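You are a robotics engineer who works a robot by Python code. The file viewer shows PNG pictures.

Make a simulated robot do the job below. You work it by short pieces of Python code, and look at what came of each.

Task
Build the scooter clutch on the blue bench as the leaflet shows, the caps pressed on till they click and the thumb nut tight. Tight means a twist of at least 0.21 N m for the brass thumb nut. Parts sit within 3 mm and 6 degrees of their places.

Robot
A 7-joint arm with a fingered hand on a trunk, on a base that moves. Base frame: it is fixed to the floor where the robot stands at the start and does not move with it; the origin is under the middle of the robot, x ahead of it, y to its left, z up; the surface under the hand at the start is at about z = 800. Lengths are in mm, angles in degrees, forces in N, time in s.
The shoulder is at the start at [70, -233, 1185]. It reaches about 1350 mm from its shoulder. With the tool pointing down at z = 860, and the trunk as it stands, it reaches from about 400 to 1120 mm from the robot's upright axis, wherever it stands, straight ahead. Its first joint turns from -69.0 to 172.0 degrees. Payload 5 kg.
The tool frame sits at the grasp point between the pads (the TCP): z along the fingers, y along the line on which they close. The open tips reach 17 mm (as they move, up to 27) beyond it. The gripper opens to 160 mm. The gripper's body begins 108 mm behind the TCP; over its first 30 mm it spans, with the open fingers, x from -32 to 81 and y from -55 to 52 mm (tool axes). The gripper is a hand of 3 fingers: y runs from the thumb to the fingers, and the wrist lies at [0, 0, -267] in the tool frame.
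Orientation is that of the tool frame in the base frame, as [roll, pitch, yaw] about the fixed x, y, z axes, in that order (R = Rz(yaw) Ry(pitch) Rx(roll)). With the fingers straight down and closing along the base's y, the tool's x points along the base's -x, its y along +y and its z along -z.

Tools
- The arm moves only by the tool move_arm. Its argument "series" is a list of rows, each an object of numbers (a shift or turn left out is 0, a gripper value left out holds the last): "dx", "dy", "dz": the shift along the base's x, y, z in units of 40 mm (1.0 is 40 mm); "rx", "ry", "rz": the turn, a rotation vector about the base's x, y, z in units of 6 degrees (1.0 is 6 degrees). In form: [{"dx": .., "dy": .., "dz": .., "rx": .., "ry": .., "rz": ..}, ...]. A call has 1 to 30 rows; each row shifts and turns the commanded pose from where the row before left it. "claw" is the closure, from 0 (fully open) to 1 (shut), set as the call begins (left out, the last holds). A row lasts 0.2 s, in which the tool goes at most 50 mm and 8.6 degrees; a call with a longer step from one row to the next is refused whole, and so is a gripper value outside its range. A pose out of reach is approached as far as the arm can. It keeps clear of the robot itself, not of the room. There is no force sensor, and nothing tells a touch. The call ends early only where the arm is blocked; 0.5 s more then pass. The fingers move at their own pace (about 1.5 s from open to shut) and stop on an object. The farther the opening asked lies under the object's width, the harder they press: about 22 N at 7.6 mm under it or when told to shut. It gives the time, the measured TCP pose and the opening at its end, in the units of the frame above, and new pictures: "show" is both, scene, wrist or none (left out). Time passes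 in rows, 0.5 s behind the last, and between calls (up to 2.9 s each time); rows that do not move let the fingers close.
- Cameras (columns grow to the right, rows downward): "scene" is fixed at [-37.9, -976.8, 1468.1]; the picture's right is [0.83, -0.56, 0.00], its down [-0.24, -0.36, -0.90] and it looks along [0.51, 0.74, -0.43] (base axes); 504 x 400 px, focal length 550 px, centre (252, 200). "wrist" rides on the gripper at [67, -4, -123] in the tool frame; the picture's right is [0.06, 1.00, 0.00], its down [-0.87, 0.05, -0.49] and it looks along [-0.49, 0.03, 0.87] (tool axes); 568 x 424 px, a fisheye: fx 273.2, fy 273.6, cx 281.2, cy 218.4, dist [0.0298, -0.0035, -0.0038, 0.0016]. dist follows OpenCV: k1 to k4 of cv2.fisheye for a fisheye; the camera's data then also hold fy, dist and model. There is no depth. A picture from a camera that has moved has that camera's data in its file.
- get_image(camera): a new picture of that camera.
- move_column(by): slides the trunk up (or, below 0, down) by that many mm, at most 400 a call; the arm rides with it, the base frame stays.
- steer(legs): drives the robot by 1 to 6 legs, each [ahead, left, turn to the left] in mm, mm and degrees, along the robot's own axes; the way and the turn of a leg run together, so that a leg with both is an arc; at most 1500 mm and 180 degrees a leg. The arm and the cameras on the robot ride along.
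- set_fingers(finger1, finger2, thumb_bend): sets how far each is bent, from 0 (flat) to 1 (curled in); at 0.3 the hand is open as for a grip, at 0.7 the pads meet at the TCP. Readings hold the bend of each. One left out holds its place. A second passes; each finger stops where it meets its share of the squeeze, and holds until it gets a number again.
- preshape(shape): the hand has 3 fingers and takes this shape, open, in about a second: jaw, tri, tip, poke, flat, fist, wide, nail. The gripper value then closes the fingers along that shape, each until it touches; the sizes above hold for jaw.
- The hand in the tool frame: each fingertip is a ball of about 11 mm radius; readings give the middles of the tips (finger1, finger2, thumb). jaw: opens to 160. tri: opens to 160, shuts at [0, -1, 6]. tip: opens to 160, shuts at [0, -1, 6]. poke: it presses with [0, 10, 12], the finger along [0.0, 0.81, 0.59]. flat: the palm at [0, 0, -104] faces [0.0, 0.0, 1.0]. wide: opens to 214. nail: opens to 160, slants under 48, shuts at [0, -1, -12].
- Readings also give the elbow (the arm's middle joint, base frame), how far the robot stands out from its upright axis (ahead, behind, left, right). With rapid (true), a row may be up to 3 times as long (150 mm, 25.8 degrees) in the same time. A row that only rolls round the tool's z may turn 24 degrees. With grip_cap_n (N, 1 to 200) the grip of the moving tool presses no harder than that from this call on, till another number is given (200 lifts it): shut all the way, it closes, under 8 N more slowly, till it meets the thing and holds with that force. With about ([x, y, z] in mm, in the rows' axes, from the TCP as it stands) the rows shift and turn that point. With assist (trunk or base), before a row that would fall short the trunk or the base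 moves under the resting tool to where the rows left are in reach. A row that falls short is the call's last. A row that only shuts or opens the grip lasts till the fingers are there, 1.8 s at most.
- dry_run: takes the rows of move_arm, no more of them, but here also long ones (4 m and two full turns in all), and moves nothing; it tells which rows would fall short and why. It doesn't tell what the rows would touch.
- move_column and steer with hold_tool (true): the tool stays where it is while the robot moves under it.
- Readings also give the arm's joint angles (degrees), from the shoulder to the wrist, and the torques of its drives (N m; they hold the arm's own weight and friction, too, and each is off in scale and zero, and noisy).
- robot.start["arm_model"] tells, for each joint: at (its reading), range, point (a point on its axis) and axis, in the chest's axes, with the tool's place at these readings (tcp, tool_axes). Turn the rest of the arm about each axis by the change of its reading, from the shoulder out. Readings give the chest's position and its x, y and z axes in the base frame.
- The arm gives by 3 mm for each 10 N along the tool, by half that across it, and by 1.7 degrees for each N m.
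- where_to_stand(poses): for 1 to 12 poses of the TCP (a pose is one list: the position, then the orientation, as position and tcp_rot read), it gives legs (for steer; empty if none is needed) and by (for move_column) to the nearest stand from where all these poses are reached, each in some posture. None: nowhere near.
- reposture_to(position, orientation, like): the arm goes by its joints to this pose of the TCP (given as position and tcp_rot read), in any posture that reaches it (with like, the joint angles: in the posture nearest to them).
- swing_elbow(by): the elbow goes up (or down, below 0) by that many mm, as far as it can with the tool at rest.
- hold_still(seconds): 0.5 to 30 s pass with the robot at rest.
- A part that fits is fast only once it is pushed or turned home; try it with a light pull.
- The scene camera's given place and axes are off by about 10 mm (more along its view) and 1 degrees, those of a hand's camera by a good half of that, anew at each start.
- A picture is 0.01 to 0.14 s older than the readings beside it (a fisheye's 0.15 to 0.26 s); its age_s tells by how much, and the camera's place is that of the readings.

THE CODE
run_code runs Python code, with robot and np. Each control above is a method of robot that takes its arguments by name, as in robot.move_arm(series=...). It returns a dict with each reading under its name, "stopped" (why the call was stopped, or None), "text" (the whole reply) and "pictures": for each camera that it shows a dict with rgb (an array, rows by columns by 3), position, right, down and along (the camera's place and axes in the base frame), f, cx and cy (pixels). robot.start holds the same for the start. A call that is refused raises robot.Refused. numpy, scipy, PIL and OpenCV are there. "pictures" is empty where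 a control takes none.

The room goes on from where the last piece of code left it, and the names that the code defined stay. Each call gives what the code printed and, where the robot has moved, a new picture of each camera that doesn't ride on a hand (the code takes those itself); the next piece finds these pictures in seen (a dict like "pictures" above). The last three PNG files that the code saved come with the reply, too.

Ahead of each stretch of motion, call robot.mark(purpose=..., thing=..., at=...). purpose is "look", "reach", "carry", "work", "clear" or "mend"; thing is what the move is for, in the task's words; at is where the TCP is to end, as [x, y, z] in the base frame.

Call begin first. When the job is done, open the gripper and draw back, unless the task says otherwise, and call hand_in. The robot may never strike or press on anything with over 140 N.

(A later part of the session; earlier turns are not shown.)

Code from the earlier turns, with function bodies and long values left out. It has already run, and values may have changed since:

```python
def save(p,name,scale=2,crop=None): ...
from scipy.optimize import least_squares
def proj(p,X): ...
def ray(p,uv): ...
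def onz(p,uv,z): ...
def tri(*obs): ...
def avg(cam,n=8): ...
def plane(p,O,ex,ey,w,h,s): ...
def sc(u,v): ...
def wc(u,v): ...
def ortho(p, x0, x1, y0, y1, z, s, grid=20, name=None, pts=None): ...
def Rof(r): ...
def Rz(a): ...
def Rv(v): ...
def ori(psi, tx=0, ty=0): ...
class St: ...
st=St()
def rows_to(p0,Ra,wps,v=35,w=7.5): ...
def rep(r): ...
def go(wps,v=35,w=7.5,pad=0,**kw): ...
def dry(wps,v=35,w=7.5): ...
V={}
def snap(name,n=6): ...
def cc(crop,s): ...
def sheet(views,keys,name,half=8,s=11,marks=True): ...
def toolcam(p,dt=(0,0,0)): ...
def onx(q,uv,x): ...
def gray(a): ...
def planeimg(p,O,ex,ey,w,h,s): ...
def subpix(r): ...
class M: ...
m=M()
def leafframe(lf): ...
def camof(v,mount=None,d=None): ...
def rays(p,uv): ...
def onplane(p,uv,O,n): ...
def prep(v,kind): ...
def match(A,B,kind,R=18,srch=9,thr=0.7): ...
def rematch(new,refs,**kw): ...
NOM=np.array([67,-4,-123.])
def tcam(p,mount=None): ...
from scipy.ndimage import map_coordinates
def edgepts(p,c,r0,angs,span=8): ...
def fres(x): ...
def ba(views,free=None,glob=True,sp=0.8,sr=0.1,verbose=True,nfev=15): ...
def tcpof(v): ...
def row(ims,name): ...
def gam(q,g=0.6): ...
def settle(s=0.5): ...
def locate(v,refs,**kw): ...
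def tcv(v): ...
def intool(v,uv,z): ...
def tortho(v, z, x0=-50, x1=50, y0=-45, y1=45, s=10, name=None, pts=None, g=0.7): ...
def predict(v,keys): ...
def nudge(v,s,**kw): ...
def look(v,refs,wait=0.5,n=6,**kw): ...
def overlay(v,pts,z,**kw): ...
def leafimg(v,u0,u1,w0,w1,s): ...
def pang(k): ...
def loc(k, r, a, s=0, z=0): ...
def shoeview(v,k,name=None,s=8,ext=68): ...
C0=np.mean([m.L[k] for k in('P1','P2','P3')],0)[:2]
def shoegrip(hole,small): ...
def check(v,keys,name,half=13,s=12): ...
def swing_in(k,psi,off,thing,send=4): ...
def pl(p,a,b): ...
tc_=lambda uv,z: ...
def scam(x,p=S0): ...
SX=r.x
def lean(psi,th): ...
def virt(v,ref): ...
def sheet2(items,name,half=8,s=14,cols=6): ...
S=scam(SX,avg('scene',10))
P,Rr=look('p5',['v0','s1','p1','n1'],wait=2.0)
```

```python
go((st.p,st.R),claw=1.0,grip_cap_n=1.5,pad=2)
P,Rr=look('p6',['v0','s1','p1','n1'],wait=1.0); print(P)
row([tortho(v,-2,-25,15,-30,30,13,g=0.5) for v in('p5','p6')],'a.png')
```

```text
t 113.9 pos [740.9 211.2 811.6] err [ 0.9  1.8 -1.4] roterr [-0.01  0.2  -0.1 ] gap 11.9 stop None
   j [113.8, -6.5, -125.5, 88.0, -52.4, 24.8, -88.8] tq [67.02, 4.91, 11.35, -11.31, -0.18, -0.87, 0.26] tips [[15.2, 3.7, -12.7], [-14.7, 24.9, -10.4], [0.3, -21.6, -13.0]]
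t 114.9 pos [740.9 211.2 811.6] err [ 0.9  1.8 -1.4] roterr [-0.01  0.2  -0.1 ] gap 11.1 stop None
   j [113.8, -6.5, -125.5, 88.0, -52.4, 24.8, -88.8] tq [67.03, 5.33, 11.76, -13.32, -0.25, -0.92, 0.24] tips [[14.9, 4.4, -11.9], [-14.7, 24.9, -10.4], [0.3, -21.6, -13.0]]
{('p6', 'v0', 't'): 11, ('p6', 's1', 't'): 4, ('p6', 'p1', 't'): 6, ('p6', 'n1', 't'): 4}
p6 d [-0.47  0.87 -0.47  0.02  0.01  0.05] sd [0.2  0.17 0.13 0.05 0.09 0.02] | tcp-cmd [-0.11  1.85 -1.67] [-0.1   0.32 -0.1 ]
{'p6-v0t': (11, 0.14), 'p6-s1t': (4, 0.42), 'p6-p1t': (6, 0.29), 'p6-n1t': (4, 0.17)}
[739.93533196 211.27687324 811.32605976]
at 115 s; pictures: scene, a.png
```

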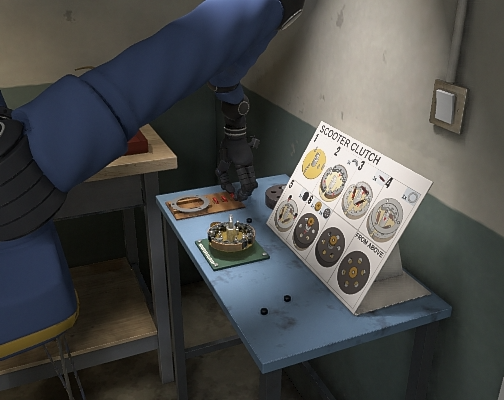

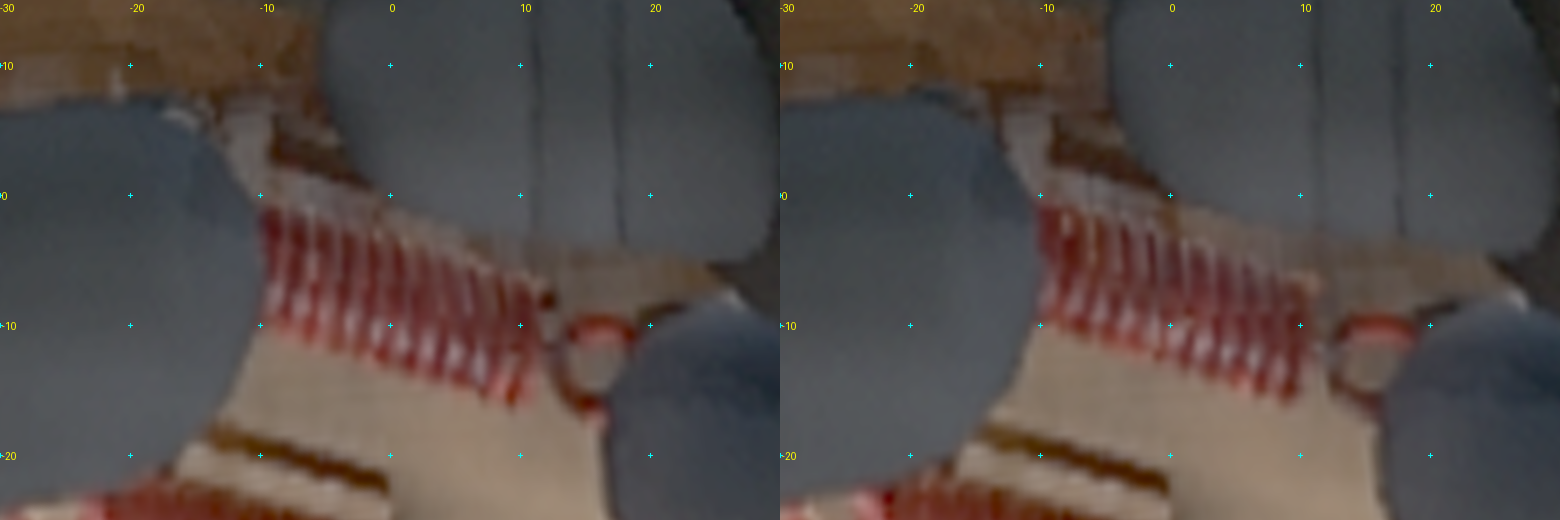

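```python
robot.mark(purpose='mend',thing='first spring',at=P.tolist())
r=go((st.p,st.R),claw=1-28/160,grip_cap_n=3)
pa=avg('wrist',3); V['p7a']=dict(V['p6']); V['p7a']['rgb']=pa['rgb']
P,Rr=look('p7',['v0','s1','p1','n1'],wait=1.0); print(P)
row([tortho(v,-2,-25,15,-30,30,9,g=0.5) for v in('p6','p7a','p7')],'a.png')
```

```text
t 116.4 pos [740.9 211.2 811.6] err [ 0.9  1.8 -1.4] roterr [-0.01  0.2  -0.1 ] gap 31.2 stop None
   j [113.8, -6.5, -125.5, 88.0, -52.4, 24.8, -88.8] tq [66.73, 4.91, 11.27, -12.36, -0.04, -0.77, 0.24] tips [[14.2, 25.1, -12.2], [-15.0, 25.1, -11.7], [0.2, -30.6, -14.0]]
t 117.6 pos [741.  211.2 811.6] err [ 1.   1.8 -1.4] roterr [-0.01  0.2  -0.1 ] gap 29.6 stop None
   j [113.8, -6.5, -125.5, 88.0, -52.4, 24.8, -88.8] tq [66.45, 3.8, 12.73, -12.49, -0.25, -0.75, 0.31] tips [[14.2, 25.1, -12.2], [-15.0, 25.1, -11.7], [0.2, -28.0, -13.0]]
{('p7', 'v0', 't'): 7, ('p7', 's1', 't'): 4, ('p7', 'p1', 't'): 8, ('p7', 'n1', 't'): 4}
p7 d [-0.46  1.06 -0.86 -0.04  0.05  0.09] sd [0.21 0.16 0.15 0.04 0.09 0.02] | tcp-cmd [-0.19  1.88 -2.01] [-0.15  0.36 -0.07]
{'p7-v0t': (7, 0.07), 'p7-s1t': (4, 0.2), 'p7-p1t': (8, 0.48), 'p7-n1t': (4, 0.05)}
[739.86112182 211.30880871 810.98943466]
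at 118 s; pictures: scene, a.png
```

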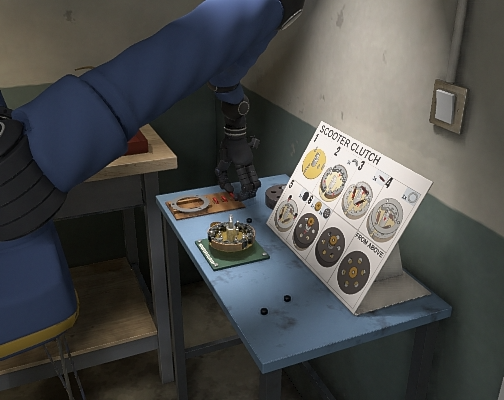

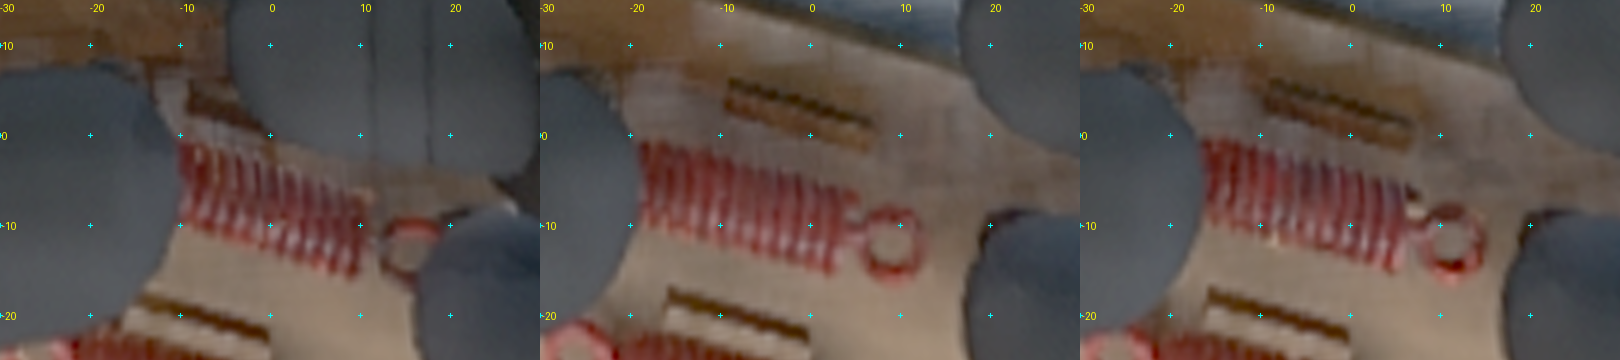

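```python
robot.mark(purpose='carry',thing='first spring',at=(P+[0,0,14]).tolist())
go((st.p+[0,0,14],st.R),v=7)
P,Rr=look('p8',['v0','s1','p1','n1'],wait=0.6); 
P,Rr=look('p9',['v0','s1','p1','n1'],wait=3.0); print(P)
row([tortho(v,-2,-25,10,-25,22,11,g=0.5) for v in('p7','p8','p9')],'a.png')
S=scam(SX,avg('scene',10)); save(gam(S,0.5),'s.png',14,(195,150,275,210))
```

```text
t 118.3 pos [741.7 212.5 827.6] err [1.7 3.1 0.6] roterr [ 0.08  0.21 -0.1 ] gap 29.7 stop None
   j [114.7, -6.2, -124.9, 88.2, -52.9, 25.7, -89.0] tq [65.6, 3.25, 12.23, -12.27, -0.11, -0.71, 0.25] tips [[14.2, 25.1, -12.2], [-15.0, 25.1, -11.7], [-0.4, -28.7, -13.7]]
t 118.9 pos [741.9 212.4 827.3] err [1.9 3.  0.3] roterr [-0.01  0.2  -0.1 ] gap 29.7 stop None
   j [114.7, -6.2, -124.9, 88.2, -52.9, 25.7, -89.0] tq [66.44, 5.49, 12.62, -11.63, -0.16, -0.94, 0.17] tips [[14.2, 25.1, -12.2], [-15.0, 25.1, -11.7], [-0.4, -28.7, -13.7]]
{('p8', 'v0', 't'): 6, ('p8', 's1', 't'): 4, ('p8', 'p1', 't'): 7, ('p8', 'n1', 't'): 4}
p8 d [ 0.13  1.81 -0.06 -0.05  0.04  0.09] sd [0.23 0.2  0.2  0.05 0.09 0.02] | tcp-cmd [ 0.37  1.56 -1.09] [-0.1   0.38 -0.08]
{'p8-v0t': (6, 0.12), 'p8-s1t': (4, 0.14), 'p8-p1t': (7, 0.37), 'p8-n1t': (4, 0.17)}
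t 122.1 pos [741.9 212.4 827.3] err [1.9 3.  0.3] roterr [-0.01  0.2  -0.1 ] gap 29.2 stop None
   j [114.7, -6.2, -124.9, 88.2, -52.9, 25.7, -89.0] tq [66.25, 5.93, 11.92, -13.66, -0.2, -0.88, 0.13] tips [[14.2, 25.1, -12.2], [-15.0, 25.1, -11.7], [-0.3, -28.9, -12.4]]
{('p9', 'v0', 't'): 7, ('p9', 's1', 't'): 5, ('p9', 'p1', 't'): 7, ('p9', 'n1', 't'): 4, ('p9', 'v0', 'l'): 1}
p9 d [ 0.23  1.64  0.02 -0.02  0.05  0.08] sd [0.19 0.18 0.16 0.04 0.07 0.02] | tcp-cmd [ 0.44  1.45 -1.01] [-0.07  0.39 -0.09]
{'p9-v0t': (7, 0.08), 'p9-s1t': (5, 0.18), 'p9-p1t': (7, 0.35), 'p9-n1t': (4, 0.17), 'p9-v0l': (1, 0.05)}
[740.49262173 210.87538863 825.98656017]
at 122 s; pictures: scene, a.png, s.png
```

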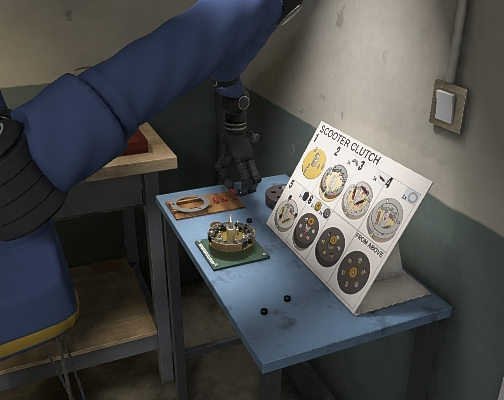

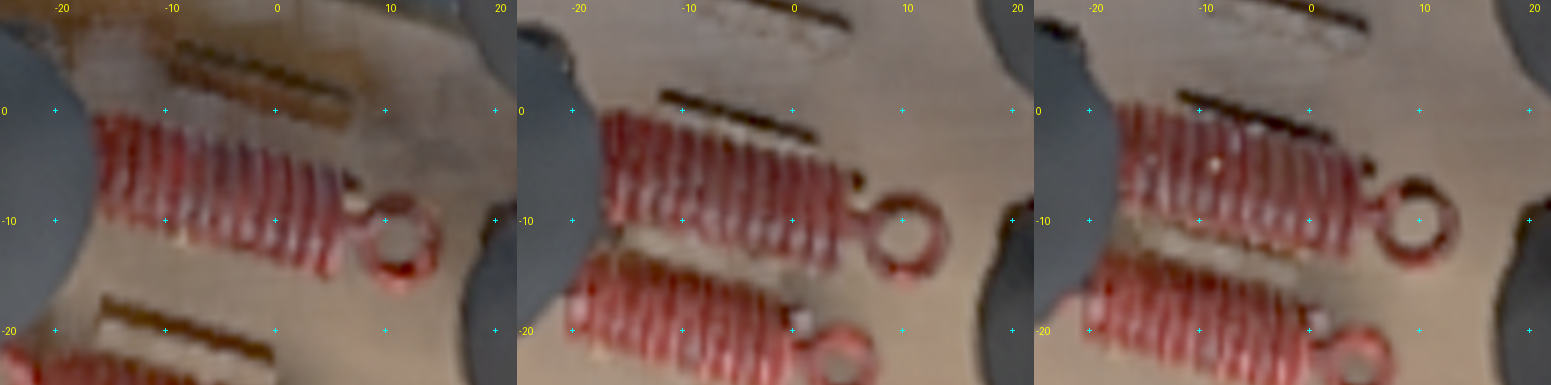

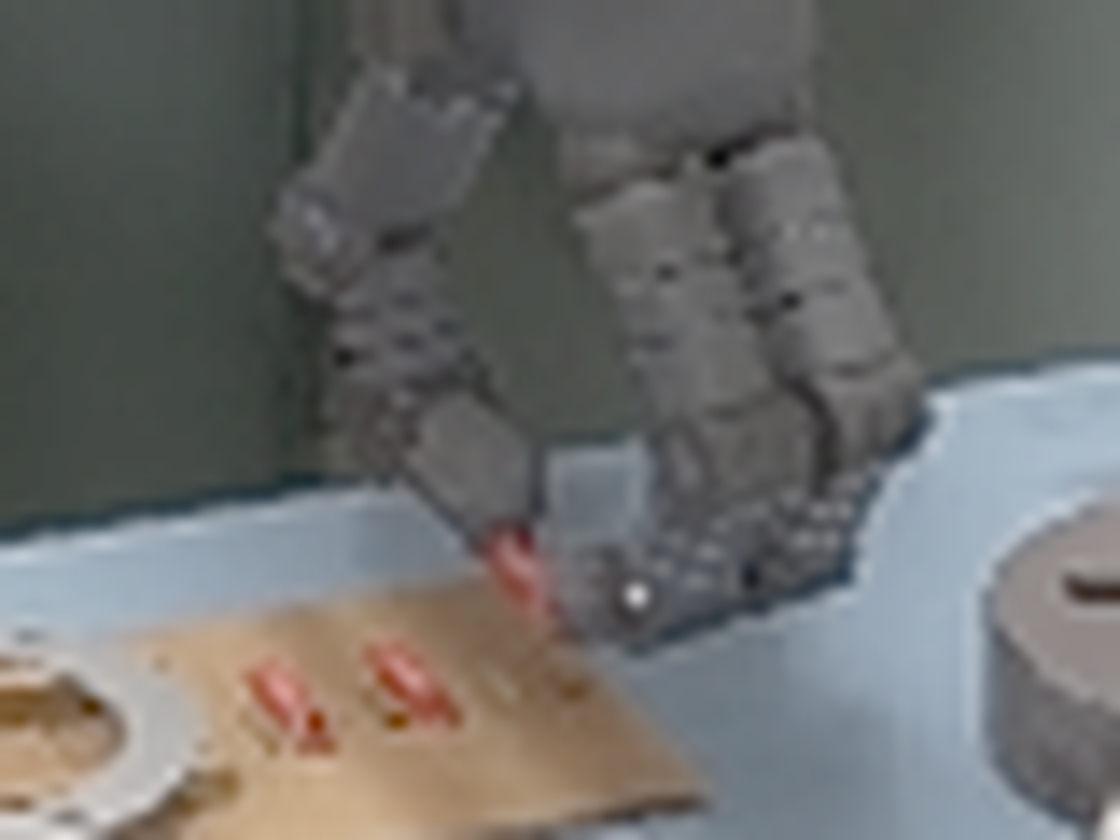

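```python
eF=np.array([-12.1,10.1,1.0])
def udir(i): d=m.L['G'+i]-m.L['Q'+i]; return np.degrees(np.arctan2(d[1],d[0]))
Rb=ori(udir('1')-90+15,7); T=m.L['G1']+[0,0,7]-Rb@eF; print(T,udir('1'))
off=np.array([0.7,1.0,0.3])
robot.mark(purpose='carry',thing='first spring',at=T.tolist())
go([(st.p+[-3,-3,18],st.R),([720,180,890],st.R),([660,70,920],ori(186,4)),(T+[6,18,55],Rb),(T-off+[0,0,35],Rb),(T-off+[0,0,12],Rb)],v=22,w=4)
go((T-off,Rb),v=6)
P,Rr=look('q1',['v0','v1','v2','h5','g4','h8'],wait=0.6); print(P, P+Rr@eF-m.L['G1'])
save(gam(V['q1'],0.7),'w.png',2.5)
overlay('q1',[(m.L['G1'],0.8),(m.L['Q1'],0.8)],-2,x0=-35,x1=20,y0=-35,y1=30,s=16,g=0.7,name='a.png')
check('q1',['b3','b4','P2','P3','Q2','Q3','G1','G2','G3','S'],'b.png',8,8)
```

```text
[604.49188152 -32.08668745 861.22342652] -97.68124862576191
t 126.2 pos [604.3 -31.7 873.2] err [0.5 1.4 0.3] roterr [ 0.2   0.03 -0.22] gap 29.2 stop None
   j [122.9, 24.0, -126.0, 124.6, -49.1, 13.2, -90.6] tq [55.49, -8.75, 12.65, -10.14, -0.04, -0.92, 0.43] tips [[14.2, 25.1, -12.2], [-15.0, 25.1, -11.7], [-0.3, -28.9, -12.4]]
t 126.9 pos [605.2 -32.  861. ] err [1.4 1.1 0.1] roterr [ 0.2   0.03 -0.22] gap 29.3 stop None
   j [121.7, 23.8, -126.3, 124.3, -48.9, 12.0, -90.8] tq [56.62, -7.41, 13.67, -9.86, 0.17, -1.11, 0.16] tips [[14.2, 25.1, -12.2], [-15.0, 25.1, -11.7], [-0.1, -28.9, -12.6]]
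t 127.6 pos [605.2 -31.9 861.5] err [1.4 1.2 0.6] roterr [ 0.21 -0.07 -0.22] gap 29.6 stop None
   j [121.8, 23.8, -126.3, 124.4, -48.9, 12.0, -90.8] tq [57.27, -7.46, 12.97, -9.89, 0.22, -0.97, 0.4] tips [[14.2, 25.1, -12.2], [-15.0, 25.1, -11.7], [0.4, -28.6, -12.9]]
{('q1', 'v0', 't'): 14, ('q1', 'v1', 't'): 13, ('q1', 'v2', 't'): 16, ('q1', 'h5', 't'): 11, ('q1', 'g4', 't'): 3, ('q1', 'h8', 't'): 5, ('q1', 'v0', 'l'): 2, ('q1', 'v1', 'l'): 1, ('q1', 'v2', 'l'): 2, ('q1', 'g4', 'l'): 1, ('q1', 'h8', 'l'): 2}
q1 d [-0.65  0.46 -1.09 -0.14 -0.03  0.06] sd [0.15 0.11 0.07 0.03 0.05 0.01] | tcp-cmd [ 1.37  1.75 -0.26] [ 0.07  0.02 -0.14]
{'q1-v0t': (14, 0.13), 'q1-v1t': (13, 0.12), 'q1-v2t': (16, 0.16), 'q1-h5t': (11, 0.11), 'q1-g4t': (3, 0.15), 'q1-h8t': (5, 0.12), 'q1-v0l': (2, 0.02), 'q1-v1l': (1, 0.04), 'q1-v2l': (2, 0.02), 'q1-g4l': (1, 0.14), 'q1-h8l': (2, 0.05)}
[605.16066418 -31.33832182 860.66073535] [0.64112599 0.77667121 6.42661257]
at 128 s; pictures: scene, w.png, a.png, b.png
```

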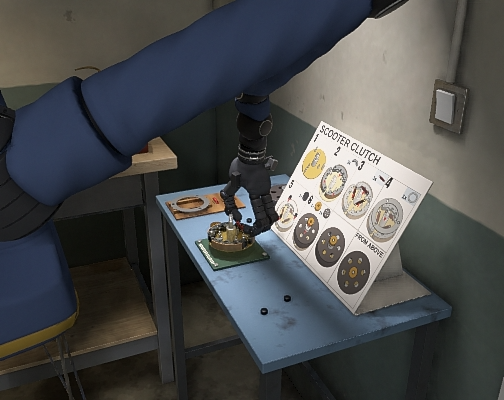

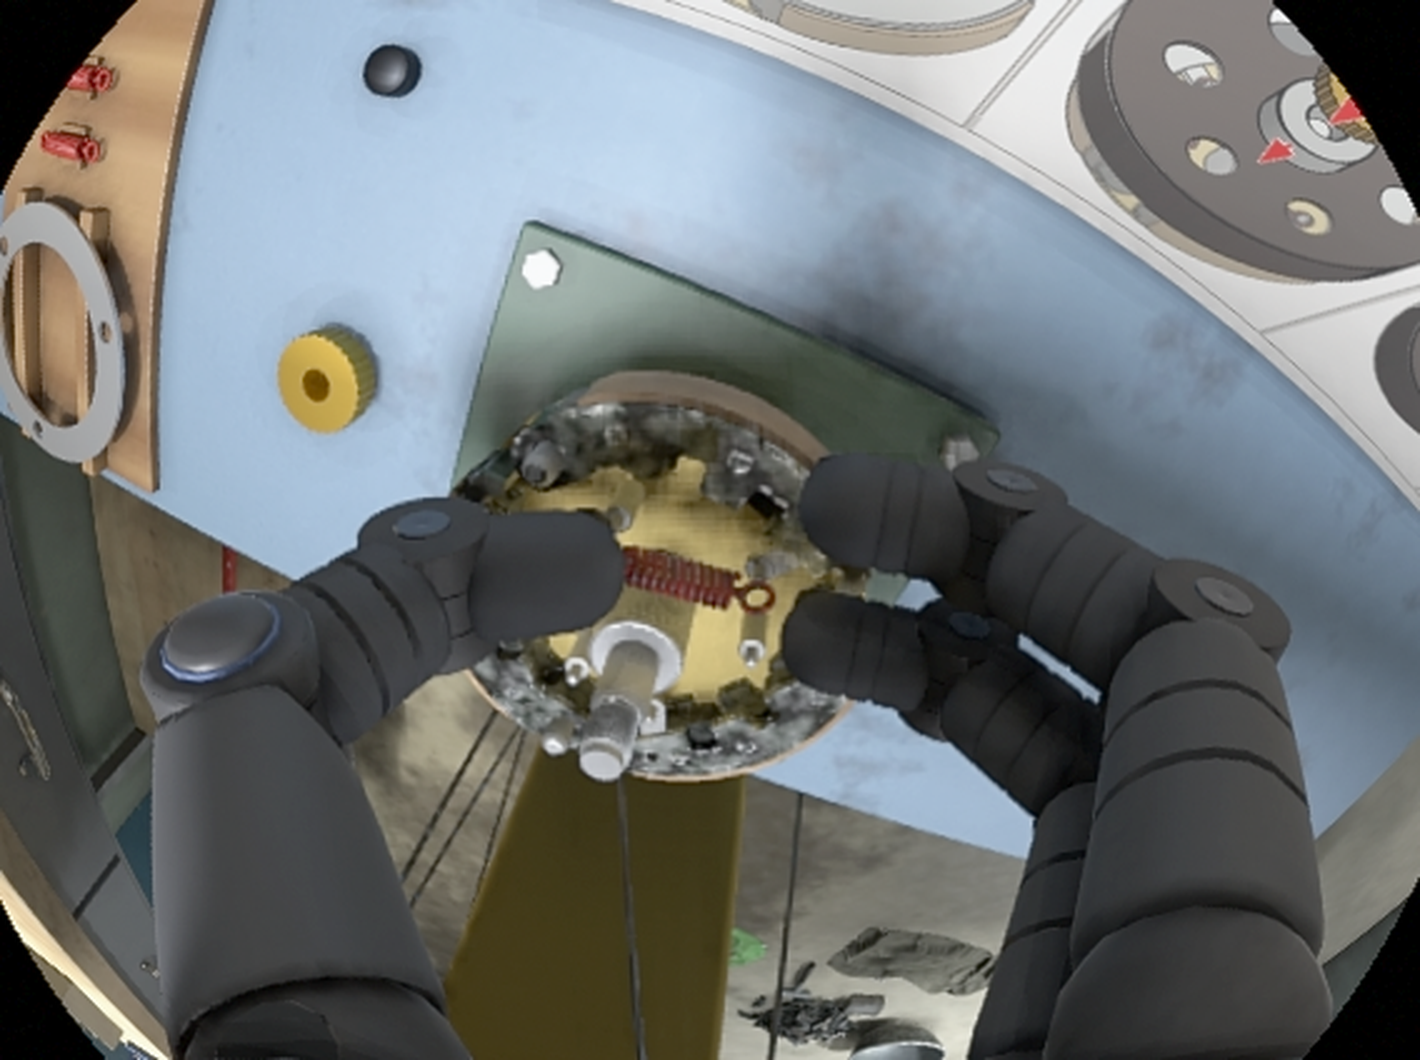

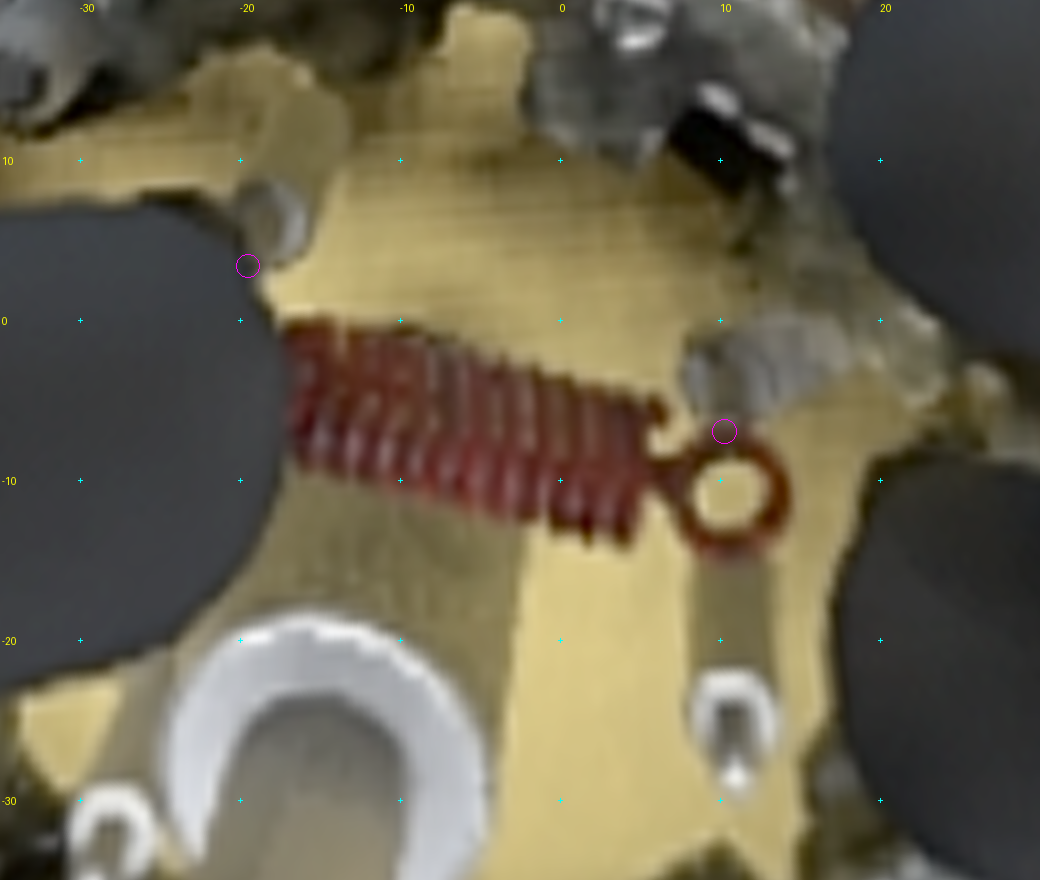

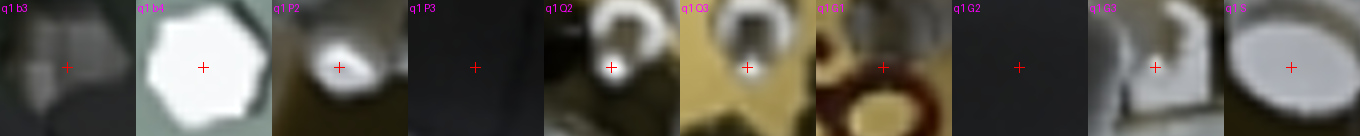

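```python
def springfit(v,z,eye0,slope,ylo,show=None):
    # apparent eye centre, axis slope and coil pitch (in y) on the tool plane z
    s=16; q=tcv(v); x1,y0=15,-35; a=plane(q,[x1,y0,z],[0,1,0],[-1,0,0],70,45,s).astype(float)
    red=(a[...,0]-a[...,1])/(a[...,0]+a[...,1]+20)
    samp=lambda im,x,y: map_coordinates(im,[(x1-np.asarray(x))*s,(np.asarray(y)-y0)*s],order=1)
    an=np.radians(np.arange(-125,126,6.))
    def ring(c): return -np.mean(samp(red,c[0]+3.15*np.sin(an),c[1]+3.15*np.cos(an)))+0.5*np.mean(samp(red,c[0]+1.6*np.sin(an),c[1]+1.6*np.cos(an)))+0.5*np.mean(samp(red,c[0]+4.7*np.sin(an),c[1]+4.7*np.cos(an)))
    from scipy.optimize import minimize
    c=minimize(ring,eye0,method='Nelder-Mead',options=dict(xatol=0.01,fatol=1e-6,initial_simplex=np.array(eye0)+np.array([[0,0],[.4,0],[0,.4]]))).x
    ys=np.arange(ylo,c[1]-8.5,0.25); top=[];bot=[]
    for y in ys:
        xc=c[0]+slope*(y-c[1]); t=np.arange(0,7,0.05)
        for sg,lst in((1,top),(-1,bot)):
            pr=samp(red,xc+sg*t,y+0*t); hi=np.median(pr[40:70]); lo=np.median(pr[-15:]); i=70+np.argmax(pr[70:]<(hi+lo)/2); lst.append(xc+sg*t[i])
    pt=np.polyfit(ys,top,1); pb=np.polyfit(ys,bot,1); sl=(pt[0]+pb[0])/2
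    g=a[...,0]; yy=np.arange(ylo,c[1]-7.5,0.05); fr=np.arange(0.45,0.70,0.0005); Pw=0
    for o in np.arange(-3.5,3.6,0.5):
        pr=samp(g,c[0]+sl*(yy-c[1])+o,yy); pr=(pr-np.polyval(np.polyfit(yy,pr,3),yy))*np.hanning(len(yy))**0.5
        Pw=Pw+np.abs(np.exp(2j*np.pi*fr[:,None]*yy)@pr)**2
    pitch=1/fr[np.argmax(Pw)]
    print(v,'eye',c.round(2),'slopes',pt[0].round(3),pb[0].round(3),'axis at eye',((np.polyval(pt,c[1])+np.polyval(pb,c[1]))/2).round(2),'width',np.mean(np.array(top)-bot).round(2),'pitch_y',pitch.round(4),'pitch',(pitch*np.hypot(1,sl)).round(4))
    return c,sl,pitch
springfit('p2',-5.6,(-11.8,14.6),-0.28,-11); springfit('p1',13.0,(-10.5,19.8),-0.28,-6)
for v,e,yl in (('p5',(-13.2,16.1),-9),('p7',(-11.9,11.2),-15),('p8',(-11.4,10.4),-16),('p9',(-10.1,9.7),-16),('q1',(-10.9,10.4),-16)): springfit(v,-2,e,-0.25,yl)
def thumbfit(v,r=11.7):
    p=V[v]; q=tcv(v); t=p['tips'][2]; c=proj(q,t); rr=np.linalg.norm(proj(q,t+[0,r,0])-c)
    e=edgepts(p,c,rr,list(range(-60,-25,5))+list(range(35,100,5)),4); d=rays(q,e)
    f=least_squares(lambda x: np.linalg.norm(np.cross(d,np.r_[0,x]-q['position']),axis=1)-r,t[1:],loss='soft_l1',f_scale=0.15); print(v,'thumb',f.x.round(2),np.median(np.abs(f.fun)).round(2),t); return f.x
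for v in('p2','p3','p5','p8','p9','q1'): thumbfit(v)
```

```text
p2 eye [-11.71  14.67] slopes -0.309 -0.294 axis at eye -12.23 width 10.77 pitch_y 1.9646 pitch 2.052
p1 eye [-10.11  19.35] slopes -0.293 -0.322 axis at eye -10.82 width 10.76 pitch_y 1.9704 pitch 2.0615
p5 eye [-12.92  15.74] slopes -0.306 -0.325 axis at eye -13.65 width 9.8 pitch_y 1.9627 pitch 2.0581
p7 eye [-11.67  11.35] slopes -0.267 -0.272 axis at eye -12.26 width 9.73 pitch_y 1.9743 pitch 2.0449
p8 eye [-11.35  10.12] slopes -0.282 -0.251 axis at eye -12.03 width 9.82 pitch_y 1.9763 pitch 2.0452
p9 eye [-10.19   9.31] slopes -0.215 -0.23 axis at eye -10.41 width 10.37 pitch_y 1.9399 pitch 1.9874
q1 eye [-10.83  10.49] slopes -0.244 -0.224 axis at eye -10.83 width 9.52 pitch_y 1.9704 pitch 2.0237
p2 thumb [-31.92 -12.87] 0.15 [  0.1 -33.3 -13.4]
p3 thumb [-25.36 -13.99] 0.42 [  0.  -26.6 -14.1]
p5 thumb [-21.07 -13.26] 0.31 [  0.3 -21.6 -13. ]
p8 thumb [-27.88 -12.39] 0.18 [ -0.4 -28.7 -13.7]
p9 thumb [-27.91 -11.56] 0.23 [ -0.3 -28.9 -12.4]
q1 thumb [-27.04 -11.57] 0.29 [  0.4 -28.6 -12.9]
at 128 s; pictures: none, as the robot has not moved
```

```python
nudge('q1',8,b3=None,P3=None,G2=None,G1=None,G3=None,b4=(2,0),P2=(2,0),Q2=(1,-1),Q3=(1,0),S=(4,-1)); ba(['v0','v1','v2','h5','g4','h8','q1'],free=['q1'],glob=False,verbose=False)
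P,Rr=tcpof('q1')
def fromapp(xy,zapp,z):
    c=NOM+m.mount[:3]; return c+(np.r_[xy,zapp]-c)*(z-c[2])/(zapp-c[2])
def moveto(pt_tool,target,Rb,v,vref):
    # new commanded position that takes a tool point to a target, using the error seen in view vref
    P,Rr=tcpof(vref); dR=Rr@V[vref]['cR'].T; return target-dR@Rb@pt_tool-(P-V[vref]['cp'])
eF=fromapp((-10.83,10.49),-2,0.0); print(eF)
Rb=ori(udir('1')-90+13.3,9.5)
go((moveto(eF,m.L['G1']+[0,0,1.8],Rb,0,'q1'),Rb),v=3,w=1.5)
refs=['v1','v2','h5','q1']
P,Rr=look('q2',refs,wait=0.6)
c,sl,pt=springfit('q2',-2,(-10.9,10.4),-0.25,-16); th=thumbfit('q2'); eF=fromapp(c,-2,0.0); print('free eye - peg',P+Rr@eF-m.L['G1'])
overlay('q2',[(m.L['G1'],0.8),(m.L['G1']-[0,0,6],3),(m.L['Q1'],0.8)],-2,x0=-30,x1=15,y0=-35,y1=30,s=18,g=0.7,name='a.png')
```

```text
q1 d [-0.67  0.51 -1.05 -0.15 -0.04  0.06] sd [0.15 0.1  0.06 0.02 0.04 0.01] | tcp-cmd [ 1.36  1.79 -0.24] [ 0.06  0.01 -0.14]
[-12.15981177  10.76699717  -0.        ]
t 128.5 pos [604.7 -31.5 857.3] err [1.2 2.  1.5] roterr [0.2  0.02 0.08] gap 29.5 stop None
   j [120.8, 25.9, -126.2, 124.8, -47.5, 11.2, -90.6] tq [55.72, -11.33, 12.79, -8.6, 0.33, -0.6, 0.26] tips [[14.2, 25.1, -12.2], [-15.0, 25.1, -11.7], [0.0, -28.1, -13.0]]
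t 129.2 pos [604.9 -31.4 857.3] err [1.4 2.1 1.5] roterr [0.2  0.02 0.08] gap 29.2 stop None
   j [120.8, 25.8, -126.2, 124.8, -47.5, 11.2, -90.6] tq [55.31, -9.89, 13.34, -8.21, 0.36, -0.99, 0.11] tips [[14.2, 25.1, -12.2], [-15.0, 25.1, -11.7], [0.3, -29.0, -11.9]]
{('q2', 'v1', 't'): 9, ('q2', 'v2', 't'): 13, ('q2', 'h5', 't'): 7, ('q2', 'q1', 't'): 15, ('q2', 'v1', 'l'): 1, ('q2', 'v2', 'l'): 1, ('q2', 'q1', 'l'): 1}
q2 d [-0.05  1.84 -0.5   0.03  0.06  0.14] sd [0.18 0.12 0.07 0.03 0.06 0.02] | tcp-cmd [0.73 1.95 0.77] [0.11 0.21 0.13]
{'q2-v1t': (9, 0.22), 'q2-v2t': (13, 0.13), 'q2-h5t': (7, 0.26), 'q2-q1t': (15, 0.11), 'q2-v1l': (1, 0.1), 'q2-v2l': (1, 0.1), 'q2-q1l': (1, 0.11)}
q2 eye [-10.17  10.04] slopes -0.235 -0.206 axis at eye -10.05 width 9.39 pitch_y 1.9589 pitch 2.0059
q2 thumb [-27.31 -11.09] 0.27 [  0.3 -29.  -11.9]
free eye - peg [0.03662591 0.62559816 2.91100018]
at 129 s; pictures: scene, a.png
```

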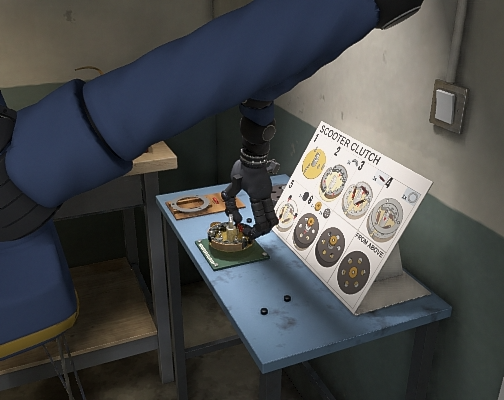

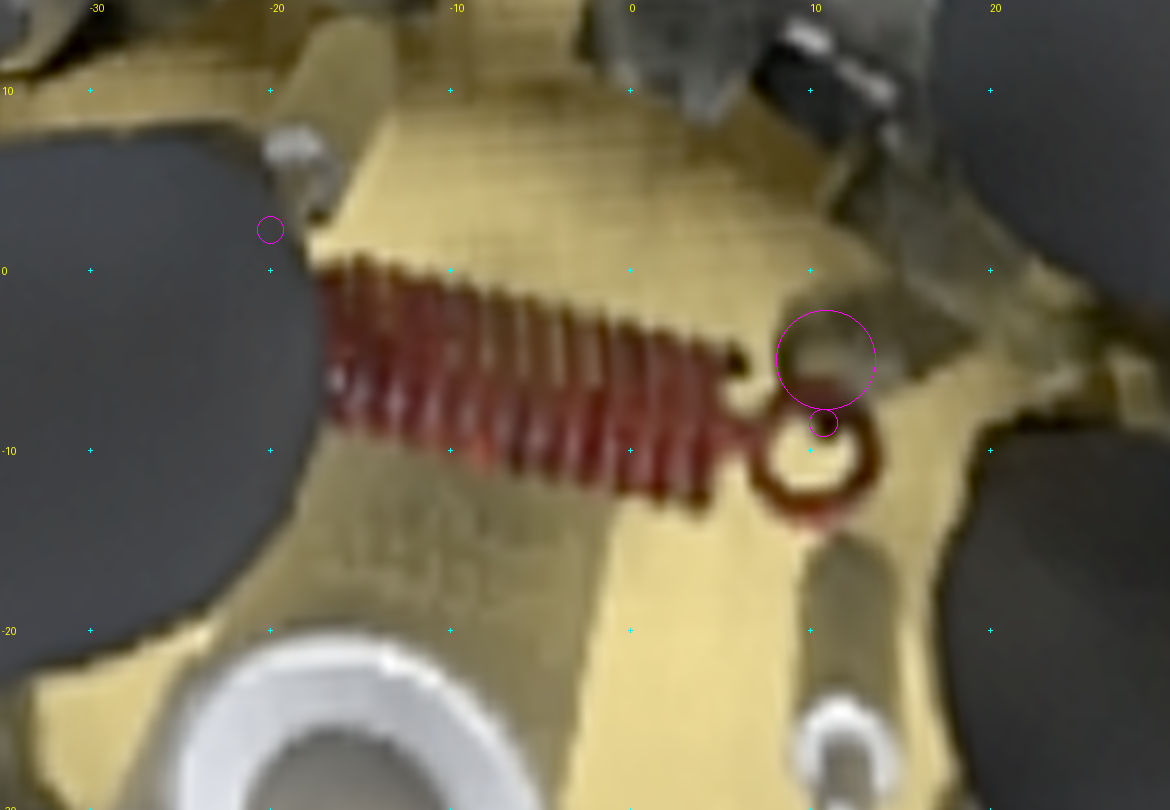

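```python
go([(st.p+[0.25,-0.6,-1.5],st.R),(st.p+[0.25,-0.6,-5.2],st.R)],v=2)
P,Rr=look('q3',refs,wait=0.6)
c,sl,pt=springfit('q3',-2,(-10.2,10.0),-0.23,-16); th=thumbfit('q3'); eF=fromapp(c,-2,0.4); print('free eye - peg',P+Rr@eF-m.L['G1'])
print('Q in tool',Rr.T@(m.L['Q1']-P),'P in tool',Rr.T@(m.L['P1']-P))
overlay('q3',[(m.L['G1'],0.8),(m.L['G1']-[0,0,6],3),(m.L['Q1'],0.8)],-2,x0=-30,x1=15,y0=-35,y1=30,s=18,g=0.6,name='a.png')
```

```text
t 129.9 pos [605.4 -32.2 853.7] err [1.7 1.9 3.1] roterr [0.19 0.12 0.08] gap 29.9 stop None
   j [120.4, 25.7, -126.3, 124.5, -47.5, 10.9, -90.8] tq [53.09, -8.51, 10.34, -9.0, 0.38, -0.9, 0.16] tips [[14.2, 25.1, -12.2], [-15.0, 24.0, -12.4], [-0.3, -29.4, -12.5]]
t 130.5 pos [605.5 -32.3 853.7] err [1.8 1.8 3.1] roterr [0.09 0.11 0.08] gap 29.2 stop None
   j [120.4, 25.7, -126.3, 124.5, -47.5, 11.0, -90.7] tq [53.08, -9.92, 11.54, -8.11, 0.27, -1.21, 0.24] tips [[14.0, 24.5, -12.5], [-15.0, 24.0, -12.4], [-0.3, -29.4, -12.5]]
{('q3', 'v1', 't'): 12, ('q3', 'v2', 't'): 14, ('q3', 'h5', 't'): 5, ('q3', 'q1', 't'): 15, ('q3', 'v1', 'l'): 1, ('q3', 'v2', 'l'): 1, ('q3', 'q1', 'l'): 1}
q3 d [-0.04  1.07  0.07 -0.    0.09  0.05] sd [0.15 0.12 0.08 0.03 0.05 0.02] | tcp-cmd [1.37 2.09 1.3 ] [0.   0.27 0.1 ]
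{'q3-v1t': (12, 0.16), 'q3-v2t': (14, 0.09), 'q3-h5t': (5, 0.29), 'q3-q1t': (15, 0.09), 'q3-v1l': (1, 0.14), 'q3-v2l': (1, 0.17), 'q3-q1l': (1, 0.2)}
q3 eye [-10.82  10.16] slopes -0.241 -0.217 axis at eye -10.8 width 9.37 pitch_y 1.955 pitch 2.0056
q3 thumb [-27.91 -12.09] 0.17 [ -0.3 -29.4 -12.5]
free eye - peg [ 0.00027851 -0.03676171 -2.14653609]
Q in tool [ -4.52513868 -22.56512164   4.08835834] P in tool [  9.83509659 -38.52557346   1.11802687]
at 131 s; pictures: scene, a.png
```

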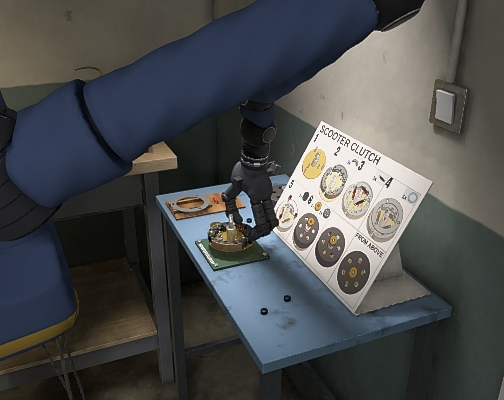

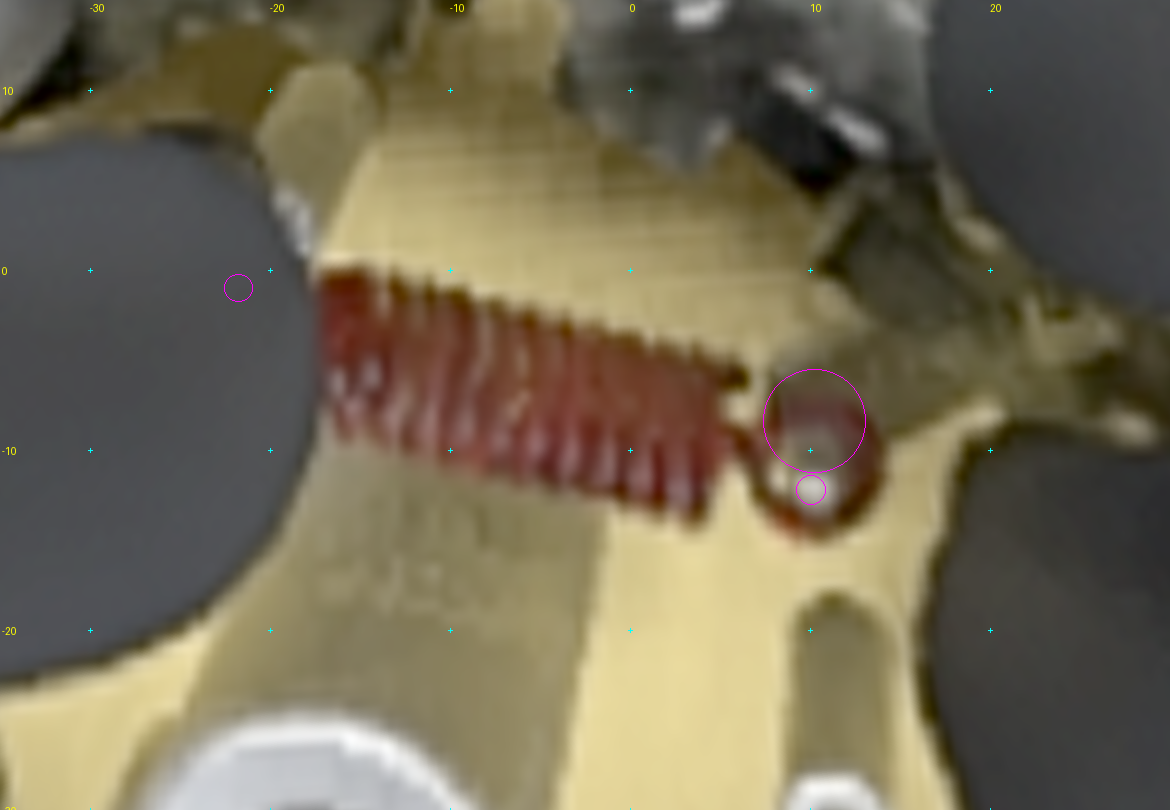

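```python
def uw(i): d=m.L['G'+i]-m.L['Q'+i]; d[2]=0; d/=np.linalg.norm(d); return d,np.array([-d[1],d[0],0])
u_,w_=uw('1')
def about(pt,Rb): return st.p+st.R@pt-Rb@pt
Rb=ori(udir('1')-90+13.3,8.0)
robot.mark(purpose='work',thing='first spring',at=(P-3*u_).tolist())
go((about(eF,Rb)-3.0*u_+[0,0,-0.3],Rb),v=1.2)
P,Rr=look('q4',refs,wait=0.6)
def report(v,i,e0,zf):
    P,Rr=tcpof(v); c,sl,pt=springfit(v,-2,e0,-0.23,e0[1]-26); th=thumbfit(v); eF=fromapp(c,-2,zf); u_,w_=uw(i)
    zh=th[1]+12.0; ha=np.array([c[0],c[1]])-34.6*118/(120+zh)*np.array([sl,1])/np.hypot(1,sl); eH=fromapp(ha,-2,zh)
    f=lambda d: np.array([d@u_,d@w_,d[2]]).round(2)
    print('free eye - peg (u,w,z)',f(P+Rr@eF-m.L['G'+i]),'held eye - post',f(P+Rr@eH-m.L['Q'+i]),'held eye - thumb',(eH-np.r_[0,th]).round(2))
    return eF,eH
report('q4','1',(-11,12),0.4)
overlay('q4',[(m.L['G1'],0.8),(m.L['Q1'],0.8)],-2,x0=-30,x1=15,y0=-35,y1=30,s=18,g=0.6,name='a.png')
```

```text
t 131.6 pos [604.6 -29.1 852.8] err [0.5 2.  2.7] roterr [-0.   -0.   -0.12] gap 28.6 stop None
   j [121.1, 24.1, -126.6, 124.4, -48.1, 11.1, -89.4] tq [52.17, -9.69, 11.85, -10.72, 0.53, -1.11, 0.15] tips [[14.0, 24.5, -12.5], [-14.7, 25.1, -12.1], [0.0, -28.1, -12.0]]
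t 132.3 pos [605.4 -27.9 851.9] err [1.3 3.2 1.8] roterr [-0.1  -0.01 -0.12] gap 28.9 stop None
   j [121.1, 23.9, -126.6, 124.3, -48.1, 11.2, -89.3] tq [52.0, -8.76, 9.52, -8.0, -0.04, -1.3, 0.15] tips [[14.3, 24.7, -11.8], [-14.7, 25.1, -12.1], [-0.2, -27.0, -12.9]]
{('q4', 'v1', 't'): 13, ('q4', 'v2', 't'): 15, ('q4', 'h5', 't'): 9, ('q4', 'q1', 't'): 25, ('q4', 'v1', 'l'): 1, ('q4', 'v2', 'l'): 1, ('q4', 'q1', 'l'): 1}
q4 d [ 0.75  0.96 -0.46  0.03 -0.03  0.15] sd [0.16 0.1  0.08 0.03 0.05 0.01] | tcp-cmd [0.6  2.24 1.8 ] [-0.22  0.08 -0.11]
{'q4-v1t': (13, 0.17), 'q4-v2t': (15, 0.14), 'q4-h5t': (9, 0.09), 'q4-q1t': (25, 0.14), 'q4-v1l': (1, 0.11), 'q4-v2l': (1, 0.13), 'q4-q1l': (1, 0.14)}
q4 eye [-9.63 13.9 ] slopes -0.215 -0.233 axis at eye -9.37 width 9.08 pitch_y 1.9342 pitch 1.9821
q4 thumb [-25.63 -11.66] 0.22 [ -0.2 -27.  -12.9]
free eye - peg (u,w,z) [ 0.36  1.23 -2.46] held eye - post [0.15 1.   2.51] held eye - thumb [-3.61  6.16 12.  ]
at 132 s; pictures: scene, a.png
```

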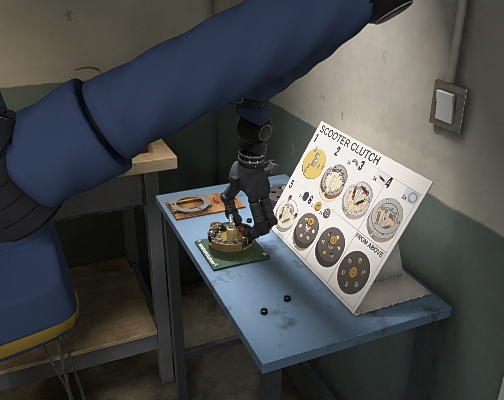

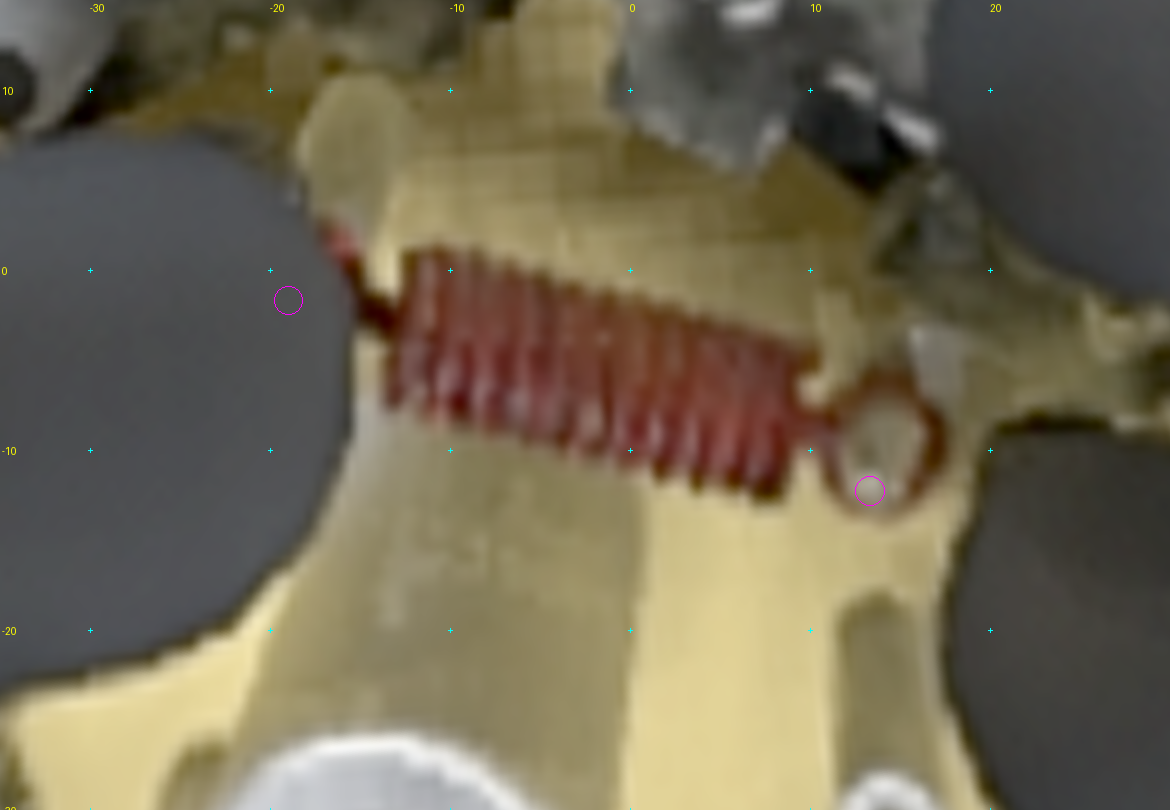

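```python
P,Rr=tcpof('q4')
for k in('P1','P3','Q1','G1','Q3','G2','S'): print(k,(Rr.T@(m.L[k]-P)).round(1))
for n,t in (('f1',(15,24.5,-12)),('f1k2',(15,54,-13.5)),('f2',(-15,25,-12)),('f2k2',(-15,54,-13.5)),('th',(0,-26,-12)),('thk2',(0,-51,-17))):
    X=P+Rr@t; print(n,X.round(1),'r',np.linalg.norm(X[:2]-C0).round(1))
save(gam(V['q4'],0.6),'w.png',5,(140,130,440,330))
S=scam(SX,avg('scene',10)); save(gam(S,0.6),'s.png',14,(195,195,285,265))
```

```text
P1 [  9.8 -35.4  -0.5]
P3 [-29.6  33.6  -9.9]
Q1 [ -4.5 -19.5   2.9]
G1 [-12.3  13.3  -1.9]
Q3 [-35.7  14.6  -1.7]
G2 [-16.6 -38.9   5.2]
S [-30.1 -17.5 -41.8]
f1 [622.2 -53.2 860.4] r 58.6
f1k2 [625.  -82.5 857.9] r 80.7
f2 [592.3 -56.6 860.4] r 40.9
f2k2 [595.1 -85.4 857.9] r 68.6
th [602.4  -4.8 867.3] r 32.5
thk2 [600.1  19.2 875.6] r 47.3
at 132 s; pictures: w.png, s.png
```

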